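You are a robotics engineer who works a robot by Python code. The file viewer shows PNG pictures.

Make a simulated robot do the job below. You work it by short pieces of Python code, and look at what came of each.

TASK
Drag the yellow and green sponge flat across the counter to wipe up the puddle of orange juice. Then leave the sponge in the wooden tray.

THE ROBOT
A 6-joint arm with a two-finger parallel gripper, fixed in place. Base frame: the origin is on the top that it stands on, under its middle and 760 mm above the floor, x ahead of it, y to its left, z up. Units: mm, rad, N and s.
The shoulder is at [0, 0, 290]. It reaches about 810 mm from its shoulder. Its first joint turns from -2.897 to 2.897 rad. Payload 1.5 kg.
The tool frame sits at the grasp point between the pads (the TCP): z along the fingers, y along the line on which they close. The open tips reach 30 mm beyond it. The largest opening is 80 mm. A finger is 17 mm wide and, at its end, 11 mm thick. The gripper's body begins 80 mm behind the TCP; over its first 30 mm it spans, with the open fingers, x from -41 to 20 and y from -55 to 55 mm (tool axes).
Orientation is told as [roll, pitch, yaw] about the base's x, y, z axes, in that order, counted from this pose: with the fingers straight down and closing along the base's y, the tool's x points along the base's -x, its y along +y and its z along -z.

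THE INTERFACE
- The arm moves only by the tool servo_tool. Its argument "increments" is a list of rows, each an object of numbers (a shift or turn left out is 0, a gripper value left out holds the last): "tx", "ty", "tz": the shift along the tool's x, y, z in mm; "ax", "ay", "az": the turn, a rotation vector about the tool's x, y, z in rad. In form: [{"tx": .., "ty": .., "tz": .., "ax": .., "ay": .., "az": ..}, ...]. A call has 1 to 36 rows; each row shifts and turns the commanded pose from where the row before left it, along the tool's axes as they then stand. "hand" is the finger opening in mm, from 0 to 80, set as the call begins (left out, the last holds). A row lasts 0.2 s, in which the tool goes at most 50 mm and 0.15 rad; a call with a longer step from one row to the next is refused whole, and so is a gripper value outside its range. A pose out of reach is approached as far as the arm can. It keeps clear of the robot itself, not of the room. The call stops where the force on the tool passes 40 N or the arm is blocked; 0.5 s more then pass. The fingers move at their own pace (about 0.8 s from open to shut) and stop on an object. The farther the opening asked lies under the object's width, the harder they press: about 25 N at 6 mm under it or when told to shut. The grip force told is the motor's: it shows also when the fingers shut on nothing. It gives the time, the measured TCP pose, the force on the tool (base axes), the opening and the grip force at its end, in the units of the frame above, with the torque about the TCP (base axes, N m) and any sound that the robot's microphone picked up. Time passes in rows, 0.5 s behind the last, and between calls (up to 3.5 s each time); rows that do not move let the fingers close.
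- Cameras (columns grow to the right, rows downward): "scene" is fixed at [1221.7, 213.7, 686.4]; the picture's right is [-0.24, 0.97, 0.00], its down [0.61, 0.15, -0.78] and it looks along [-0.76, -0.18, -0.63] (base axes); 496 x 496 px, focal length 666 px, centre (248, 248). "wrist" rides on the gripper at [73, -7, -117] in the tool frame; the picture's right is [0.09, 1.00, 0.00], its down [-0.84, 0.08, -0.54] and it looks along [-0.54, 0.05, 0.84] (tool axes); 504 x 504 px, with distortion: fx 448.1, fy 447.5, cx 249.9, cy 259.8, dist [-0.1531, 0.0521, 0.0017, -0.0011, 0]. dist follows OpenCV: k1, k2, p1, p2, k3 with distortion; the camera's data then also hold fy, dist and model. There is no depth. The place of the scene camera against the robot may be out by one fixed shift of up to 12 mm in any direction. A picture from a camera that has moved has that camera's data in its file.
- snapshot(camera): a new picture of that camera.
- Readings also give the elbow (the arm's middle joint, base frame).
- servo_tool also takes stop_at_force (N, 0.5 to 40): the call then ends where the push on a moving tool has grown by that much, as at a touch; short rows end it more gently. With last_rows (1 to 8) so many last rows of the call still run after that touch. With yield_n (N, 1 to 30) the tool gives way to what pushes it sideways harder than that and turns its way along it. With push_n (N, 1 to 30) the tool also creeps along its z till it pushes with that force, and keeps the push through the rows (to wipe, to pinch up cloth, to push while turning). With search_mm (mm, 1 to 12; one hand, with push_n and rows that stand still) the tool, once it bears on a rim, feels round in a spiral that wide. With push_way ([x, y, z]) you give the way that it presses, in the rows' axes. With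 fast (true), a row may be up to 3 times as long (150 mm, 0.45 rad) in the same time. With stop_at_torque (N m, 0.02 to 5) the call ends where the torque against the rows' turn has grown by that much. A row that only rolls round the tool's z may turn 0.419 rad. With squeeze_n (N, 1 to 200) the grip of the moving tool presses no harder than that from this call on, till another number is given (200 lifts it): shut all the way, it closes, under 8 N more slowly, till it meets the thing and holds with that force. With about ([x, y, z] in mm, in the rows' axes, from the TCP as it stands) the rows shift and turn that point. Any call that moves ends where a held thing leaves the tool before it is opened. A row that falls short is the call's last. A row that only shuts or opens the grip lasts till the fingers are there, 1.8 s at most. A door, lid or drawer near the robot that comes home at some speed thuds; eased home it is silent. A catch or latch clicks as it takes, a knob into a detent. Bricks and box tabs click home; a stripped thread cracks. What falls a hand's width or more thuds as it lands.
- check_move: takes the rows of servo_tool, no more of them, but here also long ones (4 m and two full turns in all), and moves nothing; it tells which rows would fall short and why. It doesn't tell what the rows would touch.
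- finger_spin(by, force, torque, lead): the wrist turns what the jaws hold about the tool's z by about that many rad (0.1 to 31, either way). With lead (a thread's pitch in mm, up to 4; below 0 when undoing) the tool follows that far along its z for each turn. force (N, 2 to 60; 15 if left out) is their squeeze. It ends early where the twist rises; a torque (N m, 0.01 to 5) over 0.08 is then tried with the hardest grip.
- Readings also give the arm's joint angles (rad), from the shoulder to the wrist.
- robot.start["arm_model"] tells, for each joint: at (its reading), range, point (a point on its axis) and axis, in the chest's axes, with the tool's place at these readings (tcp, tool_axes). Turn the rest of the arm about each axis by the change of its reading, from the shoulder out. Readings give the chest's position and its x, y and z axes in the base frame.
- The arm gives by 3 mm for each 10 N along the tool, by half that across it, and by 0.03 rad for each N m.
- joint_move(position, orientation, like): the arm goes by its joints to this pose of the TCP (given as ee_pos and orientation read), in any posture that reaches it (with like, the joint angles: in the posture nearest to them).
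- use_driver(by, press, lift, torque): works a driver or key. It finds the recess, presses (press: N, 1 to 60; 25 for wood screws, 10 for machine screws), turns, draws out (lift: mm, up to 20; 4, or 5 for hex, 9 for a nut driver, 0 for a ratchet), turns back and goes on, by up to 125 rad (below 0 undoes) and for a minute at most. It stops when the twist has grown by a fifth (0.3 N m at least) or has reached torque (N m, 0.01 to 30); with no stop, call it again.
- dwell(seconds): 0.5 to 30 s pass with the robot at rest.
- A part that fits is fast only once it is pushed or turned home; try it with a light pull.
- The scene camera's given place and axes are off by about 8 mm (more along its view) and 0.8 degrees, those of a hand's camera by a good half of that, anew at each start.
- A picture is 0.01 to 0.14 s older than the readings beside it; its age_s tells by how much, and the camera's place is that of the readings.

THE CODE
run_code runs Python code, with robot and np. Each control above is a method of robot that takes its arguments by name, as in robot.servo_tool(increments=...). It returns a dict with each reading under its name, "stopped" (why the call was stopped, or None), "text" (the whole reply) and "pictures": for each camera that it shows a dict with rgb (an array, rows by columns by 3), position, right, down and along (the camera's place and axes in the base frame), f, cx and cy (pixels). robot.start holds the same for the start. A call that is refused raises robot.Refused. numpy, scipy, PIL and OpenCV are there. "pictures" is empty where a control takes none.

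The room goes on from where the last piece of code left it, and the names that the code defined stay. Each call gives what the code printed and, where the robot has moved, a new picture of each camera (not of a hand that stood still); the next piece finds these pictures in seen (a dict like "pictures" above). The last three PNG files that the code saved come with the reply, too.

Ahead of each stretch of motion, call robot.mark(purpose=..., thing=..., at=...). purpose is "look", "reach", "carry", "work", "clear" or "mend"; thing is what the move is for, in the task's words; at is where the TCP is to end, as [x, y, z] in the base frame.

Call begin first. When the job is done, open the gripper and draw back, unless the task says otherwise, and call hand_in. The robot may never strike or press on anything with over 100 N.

Request:
begin()

```text
The code runs in /workdir/runs/start0.
time: 0.0
ee_pos: [340.7, -245.6, 297.5]
orientation: [0.0, -0.002, 0.001]
wrist_force: [0.1, -0.6, -0.2]
moment: [0.0, -0.01, -0.01]
width: 80.0
grip_force: 0.1
joint angles: [0.623, 0.382, 0.0, 1.422, -0.473, 1.595, -1.098]
elbow: [111.5, -81.1, 553.9]
chest position: [-0.0, 0.0, 289.2]
chest axes: [[1.0, 0.0, 0.0], [0.0, 1.0, 0.0], [0.0, 0.0, 1.0]]
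at 0 s; pictures: scene, wrist
```

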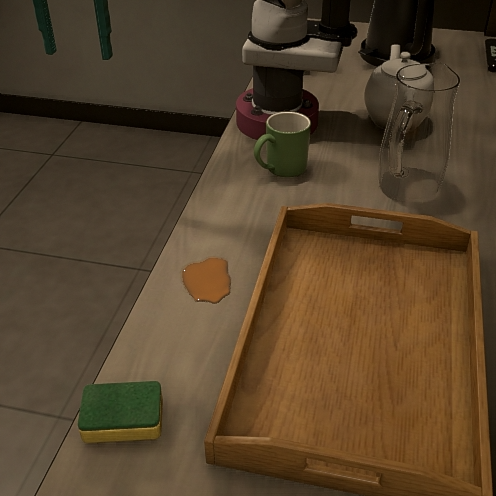

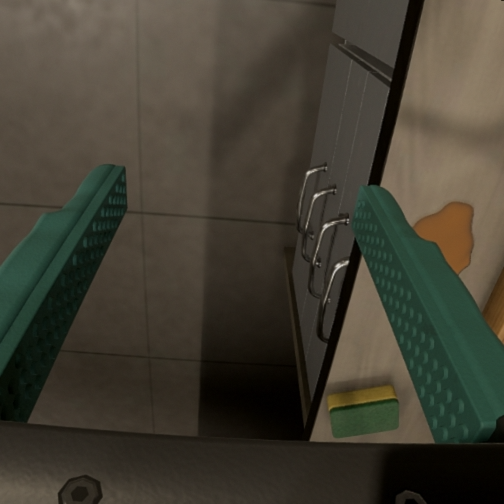

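```python
import cv2
from PIL import Image
S=robot.start
print(S.keys())
for k,v in S['pictures'].items():
    print(k,{a:b for a,b in v.items() if a!='rgb'})
print(S['arm_model'])
def up(pic,box,name,s=6):
    im=Image.fromarray(np.asarray(pic['rgb']).astype(np.uint8)).crop(box)
    im=im.resize((im.width*s,im.height*s),Image.BICUBIC)
    a=np.asarray(im).astype(float)/255
    Image.fromarray((a**0.7*255).astype(np.uint8)).save(name)
sc=S['pictures']['scene']; wr=S['pictures']['wrist']
up(sc,(0,0,496,496),'a.png',2)
up(sc,(60,360,180,460),'b.png',8)
up(wr,(300,180,504,460),'c.png',4)
```

```text
dict_keys(['stopped', 'text', 'time', 'ee_pos', 'orientation', 'wrist_force', 'moment', 'width', 'grip_force', 'joint angles', 'elbow', 'chest position', 'chest axes', 'pictures', 'arm_model'])
scene {'position': array([1221.7,  213.7,  686.4]), 'right': array([-0.2353,  0.9719,  0.    ]), 'down': array([ 0.6107,  0.1478, -0.7779]), 'along': array([-0.7561, -0.183 , -0.6284]), 'f': 666.5, 'cx': 248.0, 'cy': 248.0, 'age_s': 0.096}
wrist {'position': array([ 267.3, -249.8,  414.7]), 'right': array([-0.0931,  0.9957,  0.0013]), 'down': array([0.8357, 0.0774, 0.5436]), 'along': array([ 0.5411,  0.0517, -0.8393]), 'f': 448.1, 'cx': 249.9, 'cy': 259.8, 'fy': 447.5, 'dist': array([-0.1531,  0.0521,  0.0017, -0.0011,  0.    ]), 'model': 'radial', 'age_s': 0.118}
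{'at': [0.62291, 0.38153, 0.0, 1.42192, -0.47229, 1.59558, -1.09746], 'range': [[-2.86234, 2.86234], [-1.46608, 2.05949], [0.0, 0.0], [0.03491, 2.56563], [-2.86234, 2.86234], [-2.86234, 2.86234], [-3.00197, 3.00197]], 'point': [[0.0, 0.0, -100.0], [0.0, 0.0, 0.0], [27.2, -19.5, 83.6], [113.3, -81.4, 267.3], [189.8, -136.3, 275.8], [340.2, -244.4, 232.0], [340.4, -244.3, 162.0]], 'axis': [[0.0, 0.0, -1.0], [0.5834, 0.8122, 0.0], [0.0, 0.0, 0.0], [0.5834, 0.8122, 0.0], [0.7904, -0.5677, -0.2304], [0.7714, 0.3953, -0.4986], [0.0018, 0.0005, -1.0]], 'slides': [False, False, False, False, False, False, False], 'tcp': [340.6, -244.3, 7.0], 'tool_axes': [[-1.0, -0.0005, -0.0018], [-0.0005, 1.0, 0.0005], [0.0018, 0.0005, -1.0]]}
at 0 s; pictures: a.png, b.png, c.png
```

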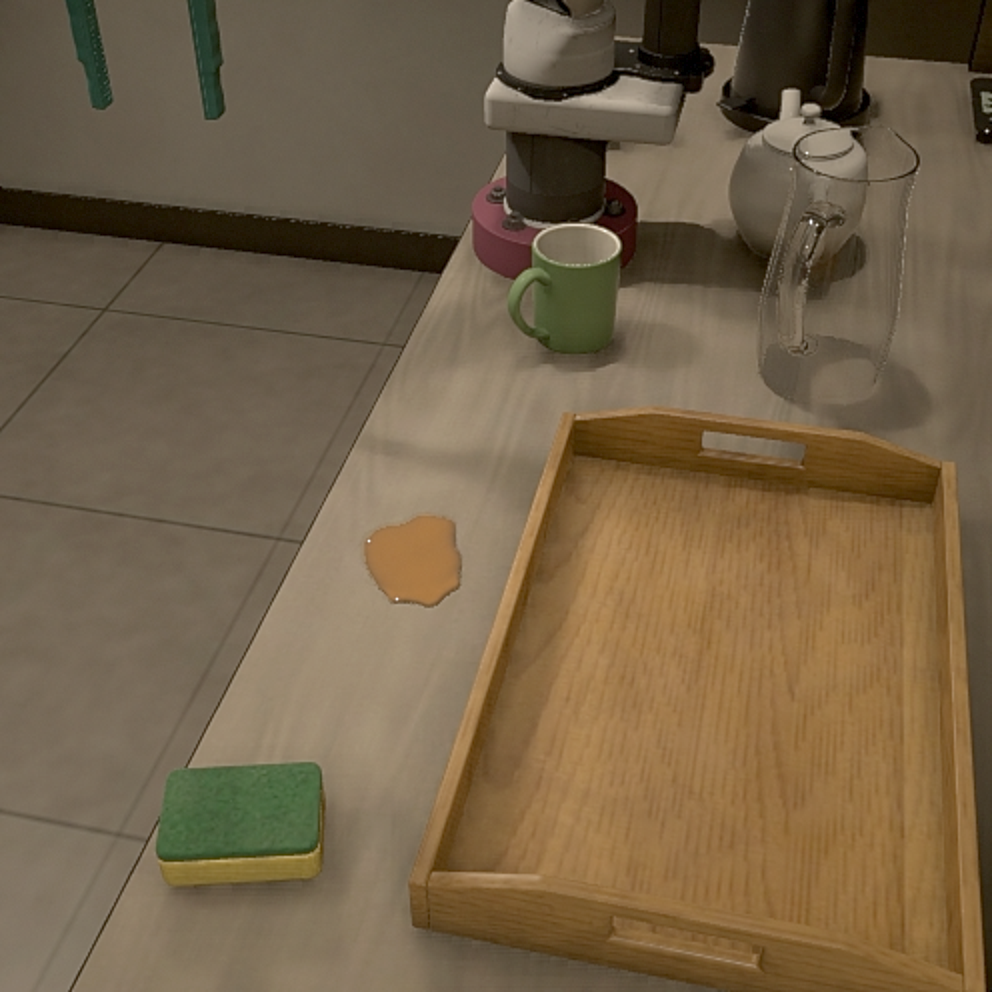

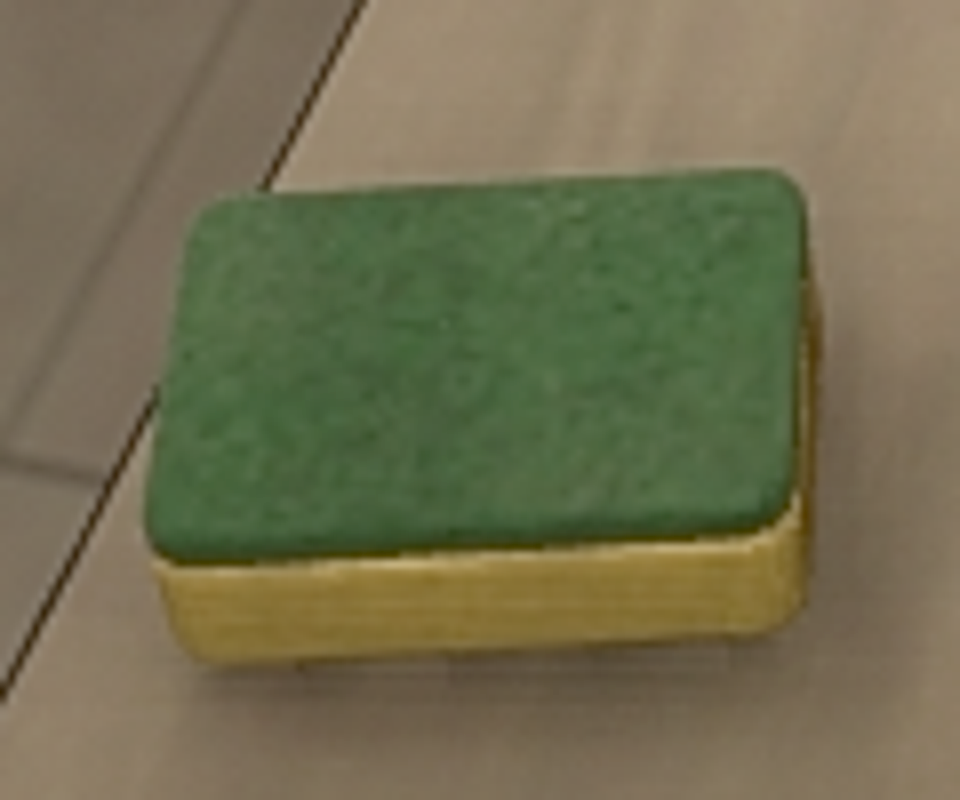

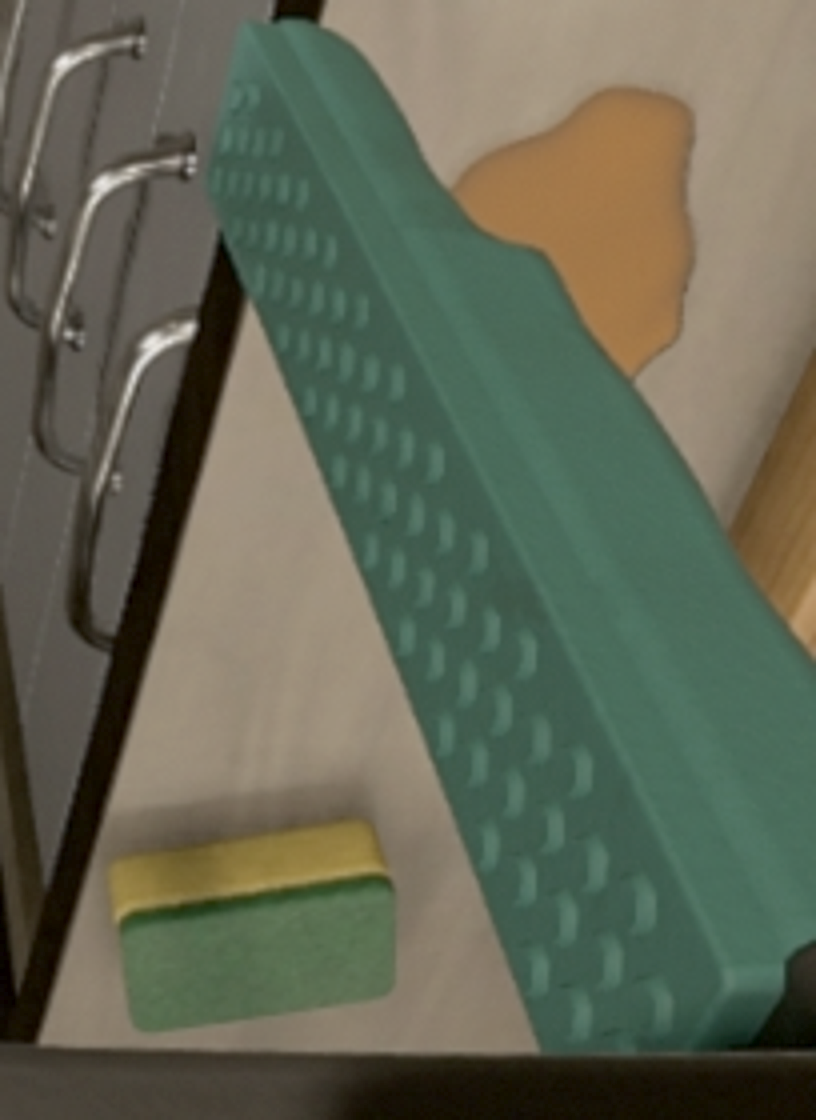

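```python
def ray(p,u,v):
    if 'dist' in p:
        K=np.array([[p['f'],0,p['cx']],[0,p['fy'],p['cy']],[0,0,1]])
        x,y=cv2.undistortPointsIter(np.array([[[u,v]]],float),K,np.array(p['dist'],float),None,None,(3,50,1e-9))[0,0]
    else:
        x,y=(u-p['cx'])/p['f'],(v-p['cy'])/p['f']
    d=x*np.array(p['right'])+y*np.array(p['down'])+np.array(p['along'])
    return np.array(p['position'],float),d/np.linalg.norm(d)
def onz(p,u,v,z=0):
    o,d=ray(p,u,v); return o+d*(z-o[2])/d[2]
def tri(obs):
    A=np.zeros((3,3));b=np.zeros(3);R=[ray(*o) for o in obs]
    for o,d in R:
        M=np.eye(3)-np.outer(d,d);A+=M;b+=M@o
    X=np.linalg.solve(A,b)
    return X,[round(float(np.linalg.norm(np.cross(X-o,d))),1) for o,d in R]
def proj(p,X):
    X=np.atleast_2d(X)-np.array(p['position'])
    c=np.stack([X@np.array(p['right']),X@np.array(p['down']),X@np.array(p['along'])],1)
    K=np.array([[p['f'],0,p['cx']],[0,p.get('fy',p['f']),p['cy']],[0,0,1]])
    return cv2.projectPoints(c,np.zeros(3),np.zeros(3),K,np.array(p.get('dist',np.zeros(5)),float))[0][:,0]
np.set_printoptions(precision=1,suppress=True)
sT=[(60+195/8,360+198/8),(60+803/8,360+165/8),(60+795/8,360+510/8),(60+138/8,360+548/8)]
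wT=[(300+118/4,180+925/4),(300+394/4,180+880/4),(300+397/4,180+993/4),(300+133/4,180+1035/4)]
for s,w in zip(sT,wT):
    print(tri([(sc,*s),(wr,*w)]),onz(sc,*s,30),onz(wr,*w,30))
print('bottom',onz(sc,60+190/8,360+668/8),onz(sc,60+800/8,360+630/8),onz(wr,300+108/4,180+860/4),onz(wr,300+372/4,180+818/4))
print('puddle',tri([(sc,453/2,518/2),(wr,300+688/4,180+100/4)]),tri([(sc,459/2,587/2),(wr,300+680/4,180+335/4)]))
for u,v in [(365,545),(380,528),(420,516),(453,518),(461,560),(459,587),(432,606),(392,602),(370,570)]:
    print(onz(sc,u/2,v/2))
print('edge',[onz(sc,u/2,v/2) for u,v in [(70,990),(302,541),(470,225)]])
print('edge w',[onz(wr,u,v) for u,v in [(310,440),(381,182),(424,0)]])
print('tray bottom',onz(sc,413/2,925/2))
for z in (40,50,60):print('tray rim',z,[onz(sc,u/2,v/2,z) for u,v in [(411,880),(564,413),(955,462),(985,985)]])
print('mug',onz(sc,580/2,340/2))
print('tips',proj(sc,[[340.7,-245.6-45,267.5],[340.7,-245.6+45,267.5]]))
```

```text
(array([ 745.7, -103.8,   34.5]), [6.4, 6.4]) [ 744.4 -112.2   30. ] [747.5 -96.6  30. ]
(array([716.4, -15.5,  34.4]), [5.7, 5.7]) [715.8 -22.1  30. ] [719.2  -7.5  30. ]
(array([777.6,   4.7,  33.7]), [5.6, 5.6]) [777.7  -1.5  30. ] [780.1  12.3  30. ]
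(array([807.4, -85.1,  33.9]), [6.1, 6.1]) [806.7 -92.9  30. ] [809.1 -78.3  30. ]
bottom [805.8 -90.1  -0. ] [777.9  -3.3   0. ] [749.7 -95.5   0. ] [722.2  -6.6   0. ]
puddle (array([440.4,  -6.5,  10.9]), [4.2, 4.2]) (array([513.2,  18.6,   8. ]), [5.1, 5.1])
[479.4 -71.6   0. ]
[456.9 -66.4   0. ]
[435.1 -39.6   0. ]
[431.3 -13.1   0. ]
[478.7   6.    0. ]
[508.7  12.4   0. ]
[533.5  -1.8   0. ]
[536.4 -32.    0. ]
[506.3 -58.8   0. ]
edge [array([ 881.3, -114.9,    0. ]), array([ 486.5, -121.2,    0. ]), array([ -56.5, -124.9,    0. ])]
edge w [array([ 856.8, -100.7,    0. ]), array([ 429.1, -101.3,    0. ]), array([ 259.4, -101.7,    0. ])]
tray bottom [796.1  60.6   0. ]
tray rim 40 [array([793.2,  60.2,  40. ]), array([323.2,  54.7,  40. ]), array([316. , 370.8,  40. ]), array([784.3, 374.8,  40. ])]
tray rim 50 [array([799.8,  62.6,  50. ]), array([337.1,  57.2,  50. ]), array([330. , 368.4,  50. ]), array([791. , 372.3,  50. ])]
tray rim 60 [array([806.4,  65. ,  60. ]), array([351. ,  59.7,  60. ]), array([344. , 365.9,  60. ]), array([797.8, 369.8,  60. ])]
mug [145.7  36.1   0. ]
tips [[ 63.5  61. ]
 [118.5  66.7]]
at 0 s; pictures: none, as the robot has not moved
```

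```python
from scipy.spatial.transform import Rotation as Rot, Slerp
from scipy.optimize import least_squares
np.set_printoptions(precision=2,suppress=True)
R0=np.diag([-1.,1,-1])
def Rof(o): return Rot.from_euler('xyz',o).as_matrix()@R0
def Rt(tilt,yaw,spin=0): # degrees: lean outward, azimuth, roll about the fingers
    return Rot.from_euler('z',yaw,degrees=True).as_matrix()@Rot.from_euler('y',-tilt,degrees=True).as_matrix()@Rot.from_euler('z',spin,degrees=True).as_matrix()@R0
AM=S['arm_model']; CH=np.array(S['chest position'])
def fk(q):
    p=np.array(AM['tcp'],float);R=np.array(AM['tool_axes'],float).T
    for i in range(6,-1,-1):
        a=np.array(AM['axis'][i],float)
        if not a.any(): continue
        Q=Rot.from_rotvec(a/np.linalg.norm(a)*(q[i]-AM['at'][i])).as_matrix();c=np.array(AM['point'][i])
        p=c+Q@(p-c);R=Q@R
    return p+CH,R
idx=[0,1,3,4,5,6]
def ik(p,R,q0):
    def f(x):
        q=np.zeros(7);q[idx]=x;a,b=fk(q)
        return np.r_[a-p,200*Rot.from_matrix(b@R.T).as_rotvec()]
    rg=np.array(AM['range'])[idx]
    r=least_squares(f,np.array(q0)[idx],bounds=(rg[:,0],rg[:,1]))
    q=np.zeros(7);q[idx]=r.x
    return q,np.linalg.norm(r.fun)
def rows_of(poses,p,R):
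    out=[]
    for p2,R2 in poses:
        t=R.T@(np.array(p2)-p);a=Rot.from_matrix(R.T@R2).as_rotvec()
        out.append(dict(tx=float(t[0]),ty=float(t[1]),tz=float(t[2]),ax=float(a[0]),ay=float(a[1]),az=float(a[2])))
        p,R=np.array(p2,float),R2
    return out
p0=np.array(S['ee_pos']);Rs=Rof(S['orientation'])
for name,p,R in [('top grasp at sponge',[762,-44,38],Rt(0,0,-72)),
                 ('top grasp 570',[570,-14,38],Rt(0,0,-80)),('top grasp 578',[578,-14,38],Rt(0,0,-80)),('top grasp 590',[590,-14,38],Rt(0,0,-80)),
                 ('press 50',[744,-43,58],Rt(50,-3.3)),('press 52',[744,-43,57],Rt(52,-3.3)),('press 54',[750,-43,56],Rt(54,-3.3)),('above 53',[746,-43,85],Rt(53,-3.3))]:
    r=robot.check_move(increments=rows_of([(p,R)],p0,Rs))
    print(name,'|',r['text'],'|',ik(np.array(p,float),R,[0.05,1.2,0,0.7,-0.1,0.5,-0.1]))
up(sc,(20,0,140,80),'a.png',8)
up(sc,(220,60,340,190),'b.png',7)
```

```text
top grasp at sponge | would fall short: row 1 (row 1: the arm is stretched; short by 254.0 mm and 0.593 rad; no clear posture reaches the last pose from here) | (array([ 0.06,  1.54,  0.  ,  0.21, -0.31,  1.13,  0.89]), np.float64(123.09074676444122))
top grasp 570 | every row is in reach | (array([ 0.02,  1.32,  0.  ,  0.62, -0.41,  1.43,  0.96]), np.float64(1.7504332491632834e-13))
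top grasp 578 | every row is in reach | (array([ 0.02,  1.4 ,  0.  ,  0.45, -0.45,  1.54,  0.92]), np.float64(1.5796200152564187e-11))
top grasp 590 | would fall short: row 1 (row 1: the arm is stretched; short by 11.0 mm and 0.035 rad; no clear posture reaches the last pose from here; it does with the tool turned by [0.052, -0.262, 0.0] rad about the base axes) | (array([ 0.02,  1.52,  0.  ,  0.21, -0.51,  1.68,  0.86]), np.float64(5.1174926494150625))
press 50 | every row is in reach | (array([ 0.06,  1.51,  0.  ,  0.43, -0.09,  0.38, -0.1 ]), np.float64(1.3424675650722239e-11))
press 52 | every row is in reach | (array([ 0.06,  1.48,  0.  ,  0.53, -0.07,  0.26, -0.07]), np.float64(5.7449226876754456e-11))
press 54 | every row is in reach | (array([ 0.06,  1.52,  0.  ,  0.47, -0.06,  0.24, -0.06]), np.float64(2.328182744759469e-13))
above 53 | every row is in reach | (array([ 0.06,  1.4 ,  0.  ,  0.6 , -0.06,  0.25, -0.06]), np.float64(2.4755375761718146e-13))
at 0 s; pictures: scene, wrist, a.png, b.png
```

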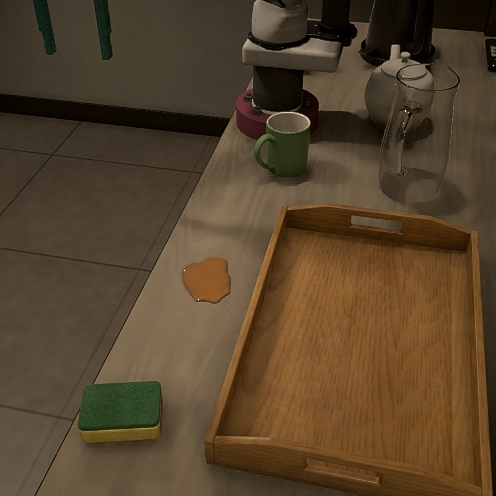

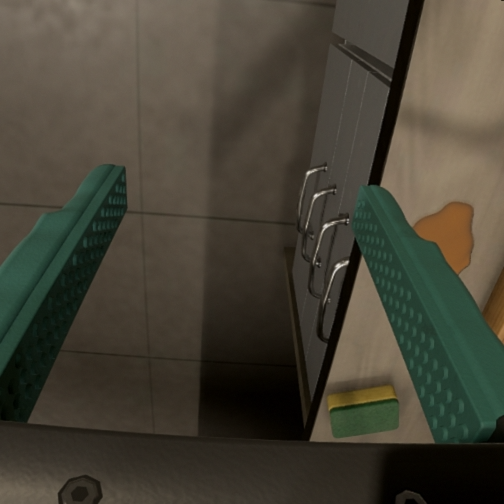

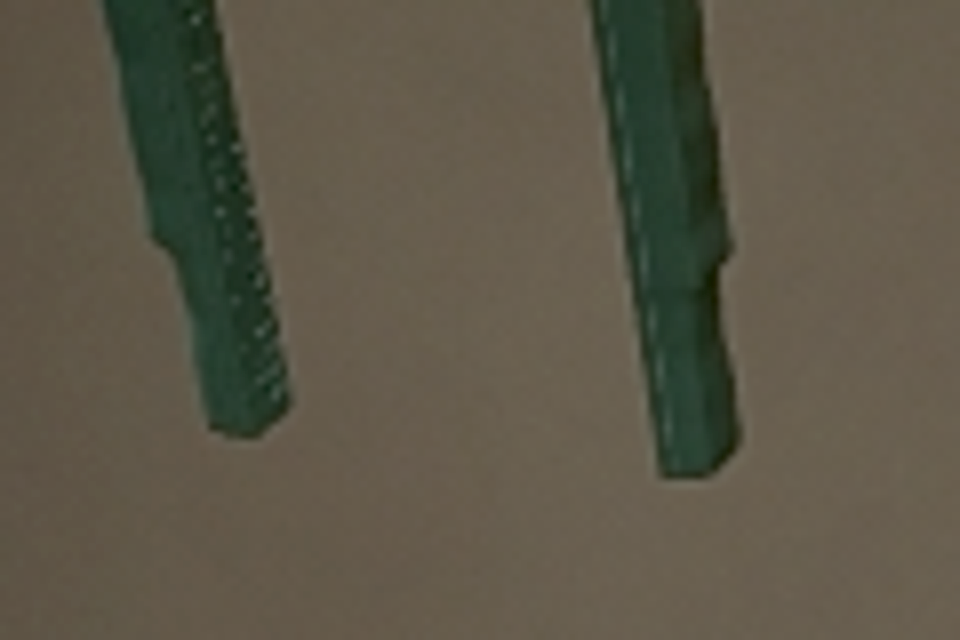

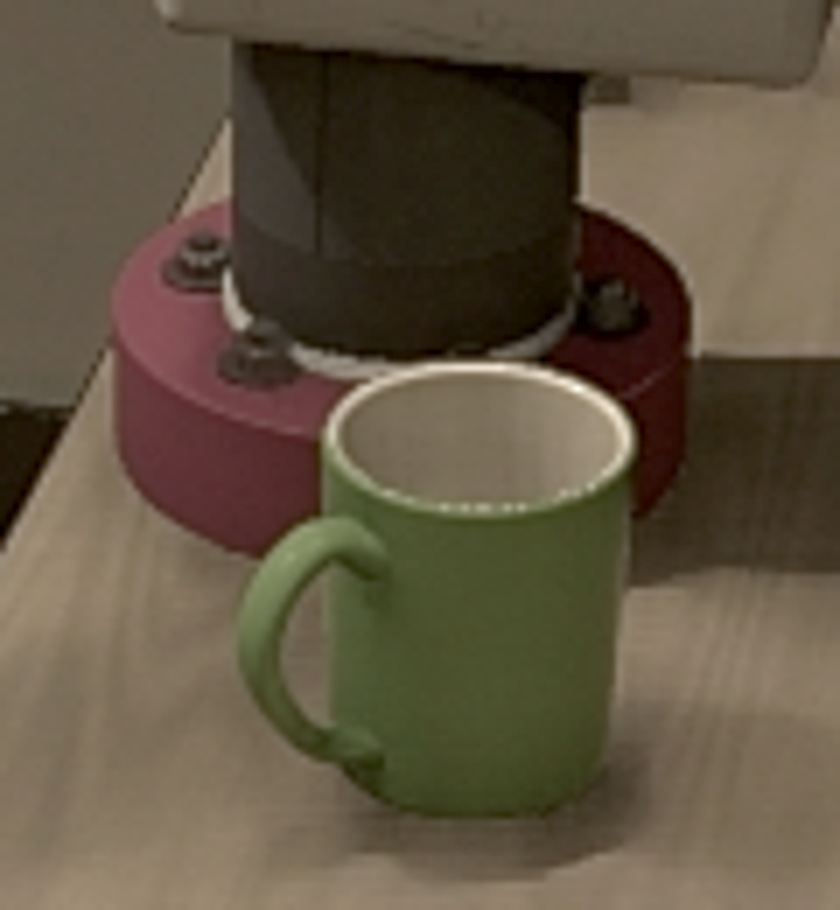

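```python
def adj(p,d,Rtool=np.eye(3)):
    q=dict(p);Q=Rot.from_rotvec(Rtool@d[3:]).as_matrix()
    q['position']=np.array(p['position'])+Rtool@d[:3]
    for k in('right','down','along'):q[k]=Q@np.array(p[k])
    return q
def tp(v,p=p0,R=Rs): return p+R@np.array(v,float)
def corners(cx,cy,a,L,W,z):
    e1=np.array([np.cos(a),np.sin(a),0]);e2=np.array([-np.sin(a),np.cos(a),0]);c=np.array([cx,cy,z])
    return np.array([c-e1*W/2-e2*L/2,c-e1*W/2+e2*L/2,c+e1*W/2+e2*L/2,c+e1*W/2-e2*L/2])
extra=[]
def res(x):
    s=adj(sc,x[:6]);w=adj(wr,x[6:12],Rs)
    r=[x[:3]/7,x[3:6]/0.009,x[6:9]/3,x[9:12]/0.005]
    r.append((proj(s,[tp([-8.5,-40,30]),tp([-8.5,40,30]),tp([8.5,-40,30])])-[[51.9,55.1],[102.5,59.9],[56.6,51]]).ravel()/0.8)
    r.append((proj(s,[[0,0,0.]])[0]-[277.3,123.5])/[0.7,2])
    r.append((proj(w,[tp([8.5,-40,30]),tp([-8.5,-40,30]),tp([8.5,40,30]),tp([-8.5,40,30])])-[[126,166],[127,208],[362,185],[352,226]]).ravel()/3)
    T=corners(*x[12:18]);B=corners(*x[12:17],1.5)
    r+= [(proj(s,T)-sT).ravel(),(proj(w,T)-wT).ravel()]
    r+= [(proj(s,B[[3,2]])-[[60+190/8,360+668/8],[60+800/8,360+630/8]]).ravel()/1.5,(proj(w,B[[0,1]])-[[327,395],[393,384.5]]).ravel()/1.5]
    for a,b in [((453/2,518/2),(472,205)),((459/2,587/2),(470,263.7))]:
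        r.append((onz(s,*a,0.5)-onz(w,*b,0.5))[:2]/2.5)
    for u,v in [(35,495),(151,270.5),(235,112.5)]: r.append([(onz(s,u,v)[1]-x[18])/2])
    for u,v in [(310,440),(381,182),(424,0)]: r.append([(onz(w,u,v)[1]-x[18])/2])
    for f in extra: r.append(f(x,s))
    return np.concatenate(r)
sol=least_squares(res,np.r_[np.zeros(12),762,-44,0.31,92,63,32,-101],x_scale='jac')
X=sol.x;print(X[:3],np.degrees(X[3:6]),X[6:9],np.degrees(X[9:12]),X[12:],np.degrees(X[14]));print(sol.fun)
print('sd',np.sqrt(np.diag(np.linalg.inv(sol.jac.T@sol.jac)))[12:])
scc=adj(sc,X[:6])
pud=np.array([onz(scc,u/2,v/2) for u,v in [(365,545),(380,528),(420,516),(453,518),(461,560),(459,587),(432,606),(392,602),(370,570)]]);print(pud)
print('tray bottom',onz(scc,413/2,925/2))
for z in (40,45,50):print('tray rim',z,[onz(scc,u/2,v/2,z) for u,v in [(411,880),(564,413),(955,462),(985,985)]])
print('mug',onz(scc,580/2,338/2))
```

```text
[-1.33  5.52 -7.19] [ 0.09 -0.36 -0.57] [-6.64 -0.26  3.23] [-0.24 -0.04 -0.03] [ 768.57  -41.8     0.3    93.25   64.     29.9  -100.24] 17.226905893619907
[-0.19  0.79 -1.03  0.17 -0.7  -1.11 -2.21 -0.09  1.08 -0.84 -0.14 -0.11
  0.44  0.05 -0.75  0.23  0.78 -0.35  0.43  0.16  0.67 -0.21  1.01  0.55
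 -1.24 -0.09 -1.16  0.32 -0.05  0.18  0.15 -0.06 -0.4   0.    0.63  0.19
  0.01  0.03  0.18  0.16 -0.53  0.25  0.52 -0.06 -1.33 -0.23  0.66 -0.35
 -0.26 -0.13  0.2  -0.36 -0.96  0.42  0.35  0.19 -0.03 -0.64  1.    0.3
 -0.17 -0.47]
sd [2.36 1.6  0.01 0.87 1.19 1.15 1.36]
[[492.67 -52.7    0.  ]
 [470.81 -47.29   0.  ]
 [449.74 -20.74   0.  ]
 [446.23   5.27   0.  ]
 [492.7   23.53   0.  ]
 [522.02  29.41   0.  ]
 [546.09  15.18   0.  ]
 [548.64 -14.49   0.  ]
 [519.06 -40.5    0.  ]]
tray bottom [803.72  73.62   0.  ]
tray rim 40 [array([801.  ,  73.33,  40.  ]), array([342.33,  73.21,  40.  ]), array([337.71, 383.11,  40.  ]), array([795.04, 383.2 ,  40.  ])]
tray rim 45 [array([804.28,  74.47,  45.  ]), array([349.19,  74.35,  45.  ]), array([344.62, 381.83,  45.  ]), array([798.36, 381.91,  45.  ])]
tray rim 50 [array([807.56,  75.61,  50.  ]), array([356.06,  75.5 ,  50.  ]), array([351.52, 380.55,  50.  ]), array([801.69, 380.63,  50.  ])]
mug [165.46  56.19   0.  ]
at 0 s; pictures: none, as the robot has not moved
```

```python
E=np.array([8.5,0,30.])
def ease(n):
    t=np.arange(1,n+1)/n; return t*t*(3-2*t)
def line(pa,Ra,pb,Rb,ss):
    sl=Slerp([0,1],Rot.from_matrix([Ra,Rb]))
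    return [(np.array(pa)+(np.array(pb)-np.array(pa))*s,sl(min(s,1)).as_matrix()) for s in ss]
def pose(r): return np.array(r['ee_pos'],float),Rof(r['orientation'])
R1=Rt(54,-3.1); p1=np.array([770,-42,55.])-R1@E
rows=rows_of(line(p0,Rs,p1,R1,ease(18)),p0,Rs)
c=robot.check_move(increments=rows+rows_of([(p1-[0,0,30],R1)],p1,R1));print(c['text'],p1)
if 'every row' in c['text']:
    robot.mark(purpose='reach',thing='yellow and green sponge',at=(p1-[0,0,25]).tolist())
    r=robot.servo_tool(increments=rows,hand=36);print(r['text']);p,R=pose(r);print(p+R@E)
    up(r['pictures']['scene'],(40,280,220,460),'a.png',5)
    up(r['pictures']['wrist'],(0,0,504,504),'b.png',2)
```

```text
every row is in reach [750.75 -40.96  79.51]
time: 4.0
ee_pos: [749.9, -40.2, 78.2]
orientation: [0.002, -0.937, -0.052]
wrist_force: [-0.7, 0.5, 0.5]
moment: [-0.04, 0.03, 0.0]
width: 35.9
grip_force: 0.1
joint angles: [0.054, 1.45, 0.0, 0.532, -0.054, 0.257, -0.075]
elbow: [302.0, -14.8, 298.2]
joints allow a turn about the tool's z of: [3.142, -2.967]
chest position: [-0.0, 0.0, 289.2]
chest axes: [[1.0, 0.0, 0.0], [0.0, 1.0, 0.0], [0.0, 0.0, 1.0]]
[769.02 -41.13  53.58]
Traceback (most recent call last):
  File "code5", line 15, in <module>
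    up(r['pictures']['scene'],(40,280,220,460),'a.png',5)
       ~~~~~~~~~~~~~^^^^^^^^^
KeyError: 'scene'
at 4 s; pictures: scene, wrist
```

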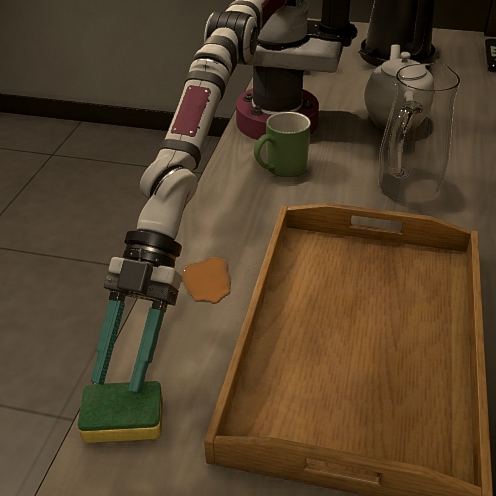

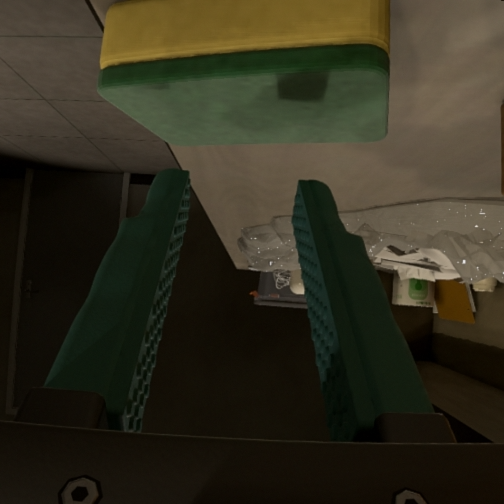

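```python
from PIL import ImageDraw
def overlay(pic,cam,box,name,s,polys=[],pts=[]):
    up(pic,box,name,s);im=Image.open(name);d=ImageDraw.Draw(im)
    for P,col in polys:
        uv=(proj(cam,np.array(P,float))-box[:2])*s;d.line([tuple(a) for a in uv]+[tuple(uv[0])],fill=col)
    for P in pts:
        u,v=(proj(cam,np.array(P,float))[0]-box[:2])*s;d.ellipse([u-3,v-3,u+3,v+3],outline='red')
    im.save(name)
s1,w1=seen['scene'],seen['wrist'];pA,RA=p.copy(),R.copy()
T=corners(*X[12:18]);B=corners(*X[12:17],0)
tips=[tp([a,b,30],p,R) for a in(-8.5,8.5) for b in (-18,18)]
land=[np.r_[tp([8.5,b,30],p,R)[:2],30] for b in(-29,-18,18,29)]
overlay(s1,scc,(60,340,180,460),'a.png',8,[(T,'white'),(B,'blue')],tips+land)
overlay(w1,w1,(0,0,504,300),'b.png',2,[(T,'white'),(B,'blue')],tips+land)
overlay(w1,adj(w1,X[6:12],R),(0,0,504,300),'c.png',2,[(T,'white'),(B,'blue')],tips+land)
```

```text
at 4 s; pictures: a.png, b.png, c.png
```

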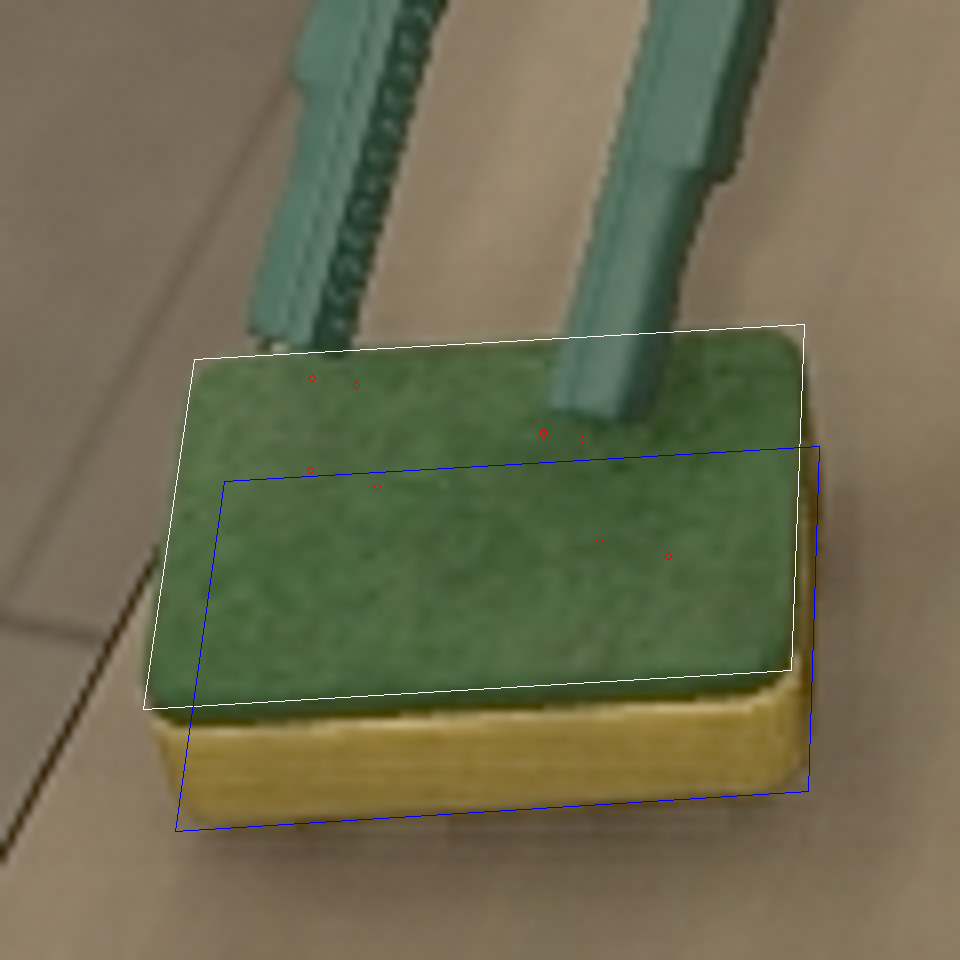

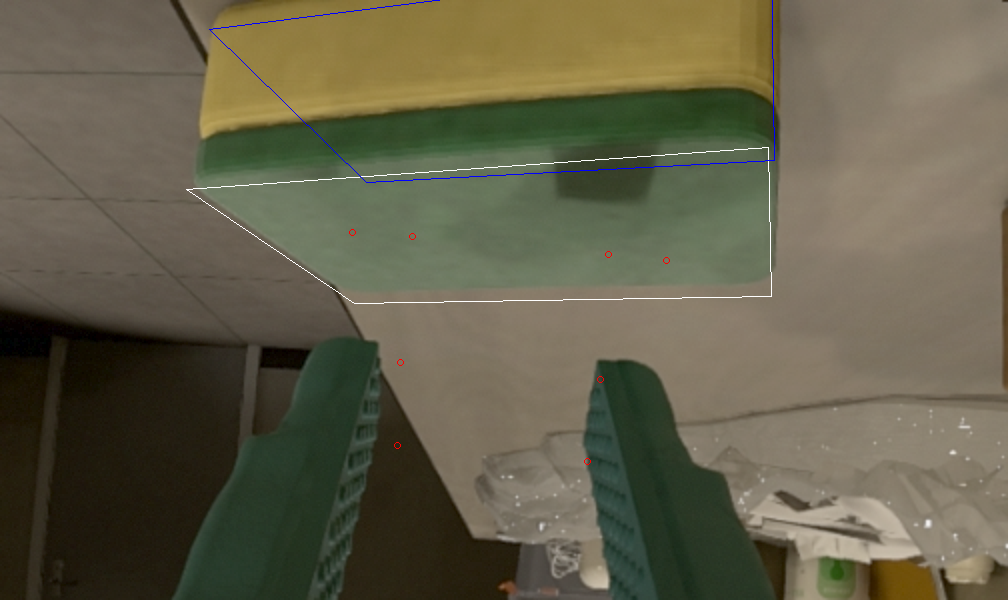

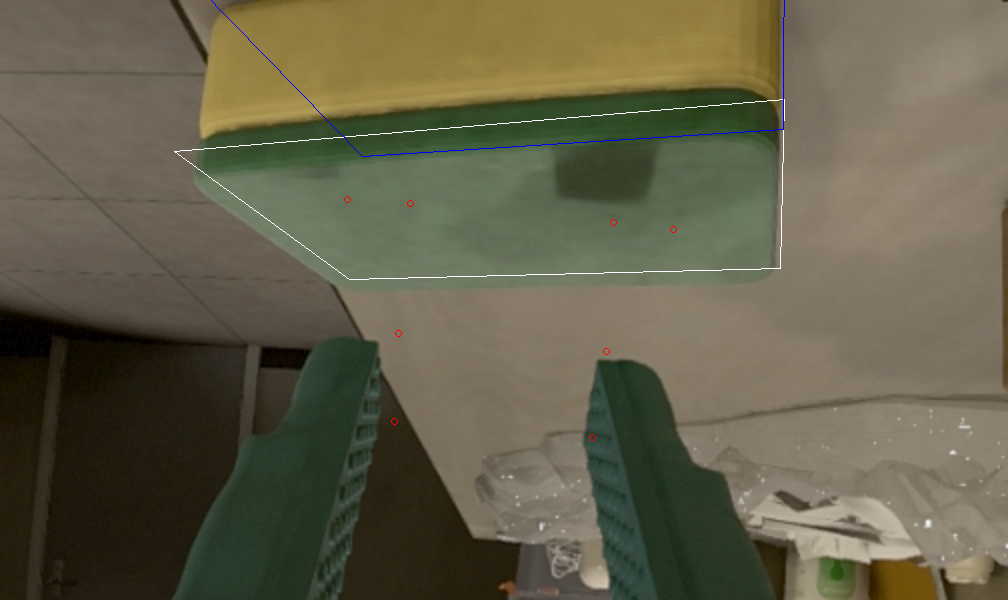

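```python
rows=rows_of([(p+[0.1*i,0,-4*i],R) for i in range(1,9)],p,R)
print(robot.check_move(increments=rows)['text'])
robot.mark(purpose='reach',thing='yellow and green sponge',at=[751,-40,53])
r=robot.servo_tool(increments=rows,stop_at_force=3);print(r['text']);p,R=pose(r);print(p+R@E)
```

```text
every row is in reach
time: 6.2
ee_pos: [752.6, -38.5, 55.2]
orientation: [0.003, -0.941, -0.053]
wrist_force: [0.5, 0.0, 1.9]
moment: [0.01, -0.06, 0.0]
width: 35.9
grip_force: 0.0
joint angles: [0.052, 1.56, 0.0, 0.393, -0.066, 0.288, -0.077]
elbow: [300.2, -16.0, 263.2]
joints allow a turn about the tool's z of: [3.142, -2.967]
chest position: [-0.0, 0.0, 289.2]
chest axes: [[1.0, 0.0, 0.0001], [0.0, 1.0, 0.0], [-0.0001, 0.0, 1.0]]
stopped in row 8: the force on the tool changed by as much as was asked; the commanded pose now lies on the row's line, as far along as the tool got
[771.82 -39.43  30.66]
at 6 s; pictures: scene, wrist
```

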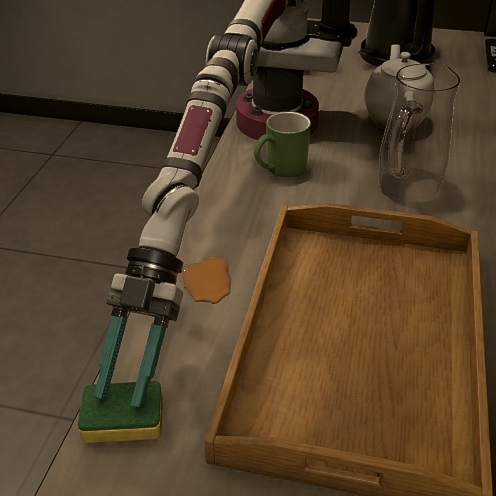

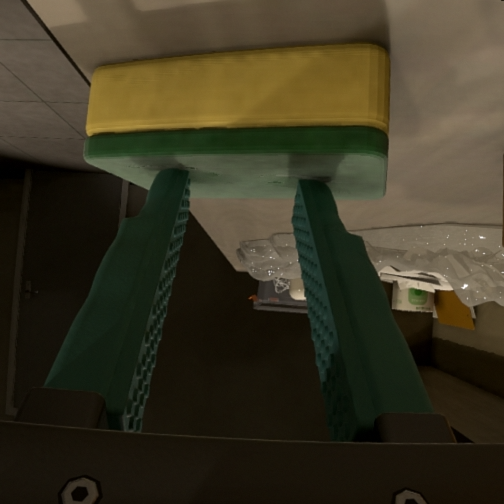

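```python
def tipline(p,R,e2,R2,ss):
    return [(e-Q@E,Q) for e,Q in line(p+R@E,R,e2,R2,ss)]
e=p+R@E
poses=[(p,R)]*2+tipline(p,R,e+[-22,4,0],Rt(49,-3.3),ease(7))
rows=rows_of(poses,p,R)
print(robot.check_move(increments=rows)['text'])
robot.mark(purpose='work',thing='yellow and green sponge',at=poses[-1][0].tolist())
r=robot.servo_tool(increments=rows,push_n=6,push_way=(R.T@[0,0,-1.]).tolist());print(r['text']);p,R=pose(r);print(p+R@E)
```

```text
every row is in reach
time: 8.3
ee_pos: [733.6, -36.5, 53.5]
orientation: [0.004, -0.869, -0.063]
wrist_force: [1.9, 0.0, 6.6]
moment: [-0.02, -0.17, -0.01]
width: 35.9
grip_force: 0.0
joint angles: [0.047, 1.422, 0.0, 0.644, -0.106, 0.239, -0.005]
elbow: [300.3, -16.2, 305.4]
joints allow a turn about the tool's z of: [2.967, -2.967]
chest position: [-0.0, 0.0, 289.2]
chest axes: [[1.0, 0.0, 0.0002], [0.0, 1.0, 0.0], [-0.0002, 0.0, 1.0]]
[751.   -37.48  27.64]
at 8 s; pictures: scene, wrist
```

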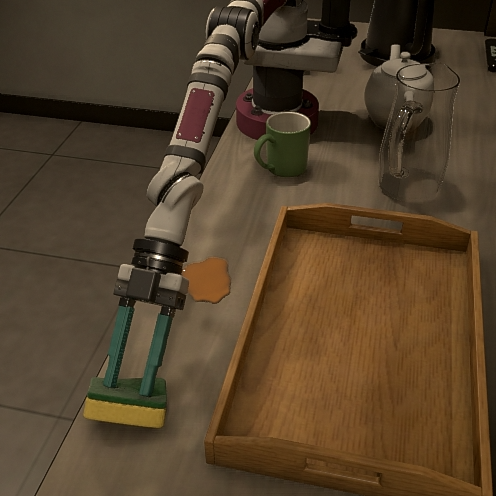

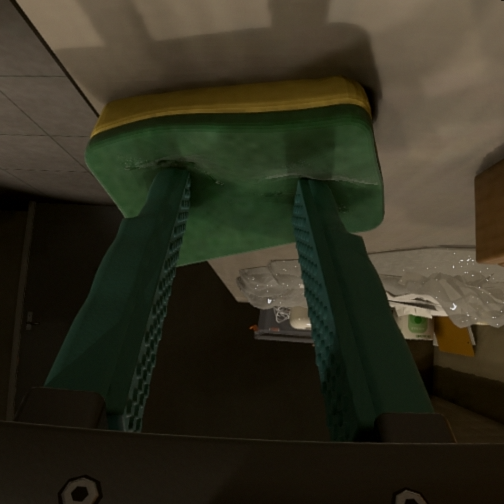

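```python
s2,w2=seen['scene'],seen['wrist']
overlay(s2,scc,(60,340,180,460),'a.png',8,[(T,'white'),(B,'blue')],[])
overlay(w2,adj(w2,X[6:12]*0.4,R),(0,0,504,300),'b.png',2,[(T,'white'),(B,'blue')],[])
```

```text
at 8 s; pictures: a.png, b.png
```

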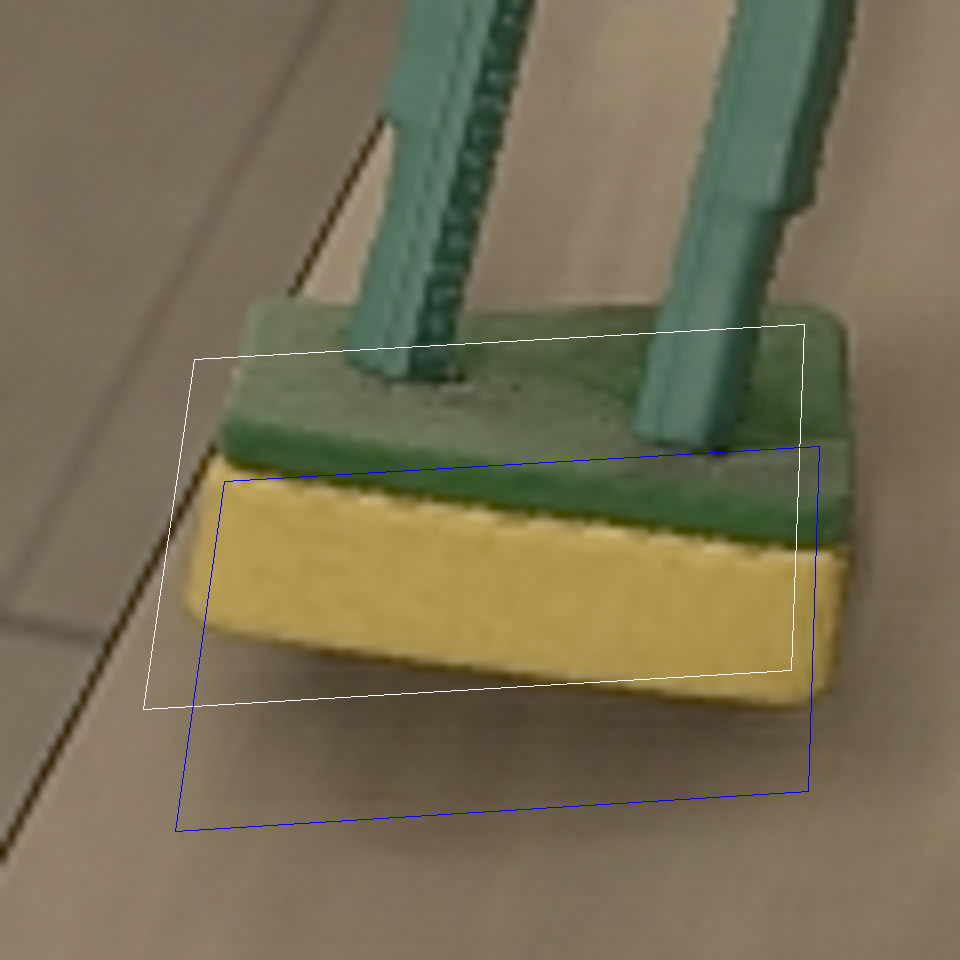

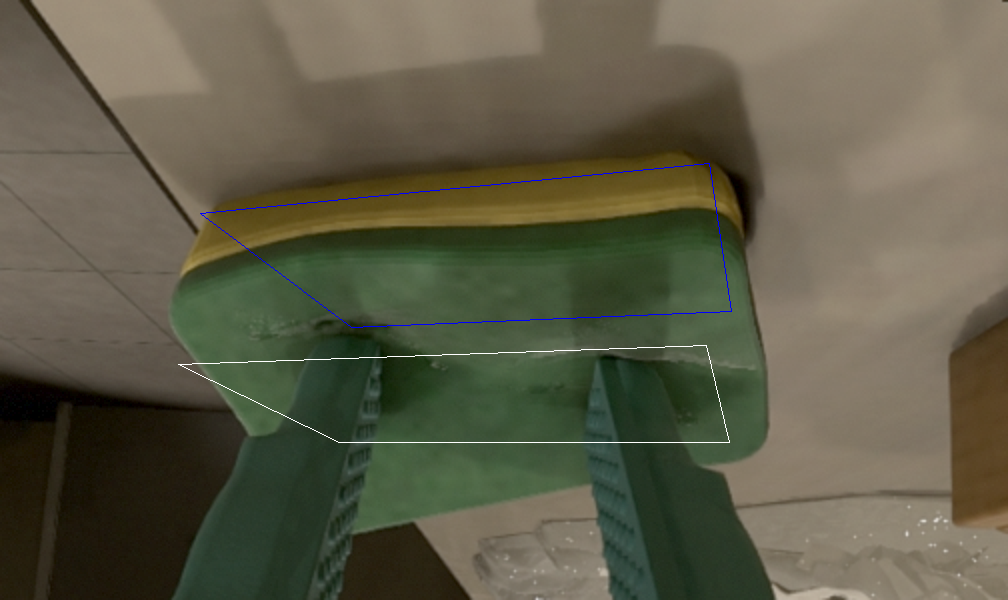

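```python
Ra=Rt(54.5,-3.1);ea=np.array([770,-39,37.])
Rb=Rt(58,-1.3);eb=np.array([778,-18,40.])
poses=tipline(p,R,ea,Ra,[0.08,0.26,0.5,0.76,1.0])
poses+=[(np.array([774,-36,42.])-Rt(56,-2.7)@E,Rt(56,-2.7)),(np.array([777,-27,43.])-Rt(57.3,-2)@E,Rt(57.3,-2)),(np.array([778,-20,42.])-Rt(58,-1.5)@E,Rt(58,-1.5)),(eb-Rb@E,Rb)]
rows=rows_of(poses,p,R)
c=robot.check_move(increments=rows_of(poses+[(eb-[0,0,17]-Rb@E,Rb)],p,R));print(c['text'])
q=r['joint angles']
for a,b in poses+[(eb-[0,0,17]-Rb@E,Rb)]:
    q,er=ik(a,b,q);print(q,round(er,2))
if 'every row' in c['text']:
    robot.mark(purpose='mend',thing='yellow and green sponge',at=poses[-1][0].tolist())
    r=robot.servo_tool(increments=rows);print(r['text']);p,R=pose(r);print(p+R@E)
```

```text
every row is in reach
[ 0.05  1.43  0.    0.62 -0.1   0.25 -0.02] 0.0
[ 0.05  1.44  0.    0.61 -0.09  0.24 -0.02] 0.0
[ 0.05  1.46  0.    0.58 -0.09  0.23 -0.02] 0.0
[ 0.05  1.48  0.    0.54 -0.08  0.22 -0.03] 0.0
[ 0.05  1.5   0.    0.51 -0.08  0.22 -0.03] 0.0
[ 0.05  1.5   0.    0.51 -0.05  0.19 -0.04] 0.0
[ 0.03  1.5   0.    0.51 -0.04  0.15 -0.04] 0.0
[ 0.03  1.5   0.    0.52 -0.04  0.13 -0.03] 0.0
[ 0.02  1.51  0.    0.51 -0.03  0.13 -0.04] 0.0
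[ 0.02  1.58  0.    0.42 -0.03  0.15 -0.04] 0.0
time: 10.8
ee_pos: [755.0, -16.7, 59.9]
orientation: [0.002, -0.995, -0.027]
wrist_force: [0.3, -0.8, -0.1]
moment: [0.0, 0.01, 0.02]
width: 35.9
grip_force: 0.1
joint angles: [0.019, 1.51, 0.0, 0.517, -0.075, 0.138, 0.01]
elbow: [300.9, -8.2, 276.6]
joints allow a turn about the tool's z of: [3.142, -3.142]
chest position: [-0.0, 0.0, 289.2]
chest axes: [[1.0, 0.0, 0.0], [0.0, 1.0, 0.0], [0.0, 0.0, 1.0]]
[775.53 -17.19  36.44]
at 11 s; pictures: scene, wrist
```

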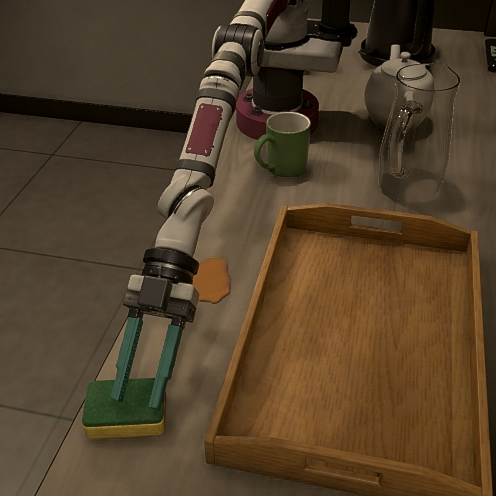

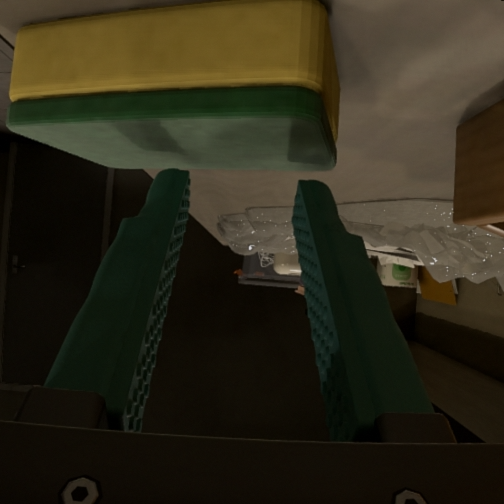

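```python
s3,w3=seen['scene'],seen['wrist']
def greenc(pic,box):
    a=np.asarray(pic['rgb']).astype(float);m=(a[...,1]>1.25*a[...,0])&(a[...,1]>1.4*a[...,2])
    mm=np.zeros_like(m);mm[box[1]:box[3],box[0]:box[2]]=m[box[1]:box[3],box[0]:box[2]]
    n,lab,st,_=cv2.connectedComponentsWithStats(mm.astype(np.uint8));k=1+np.argmax(st[1:,4])
    v,u=np.nonzero(lab==k);P=np.array([onz(scc,a+.5,b+.5,27)[:2] for a,b in zip(u,v)],np.float32)
    return cv2.minAreaRect(P)
print(greenc(sc,(60,340,200,460)),greenc(s3,(60,340,200,460)))
T2=T+[-4,4,0]
land=[np.r_[tp([8.5,b,30],p,R)[:2],30] for b in(-29,-18,18,29)]
overlay(s3,scc,(60,340,180,460),'a.png',8,[(T2,'white')],land)
overlay(w3,adj(w3,X[6:12]*0.4,R),(0,0,504,300),'b.png',2,[(T2,'white')],land)
```

```text
((768.3248291015625, -42.61820983886719), (65.32223510742188, 92.89827728271484), 16.95954132080078) ((729.5775146484375, -44.62187576293945), (141.37144470214844, 98.12818908691406), 8.158242225646973)
at 11 s; pictures: a.png, b.png
```

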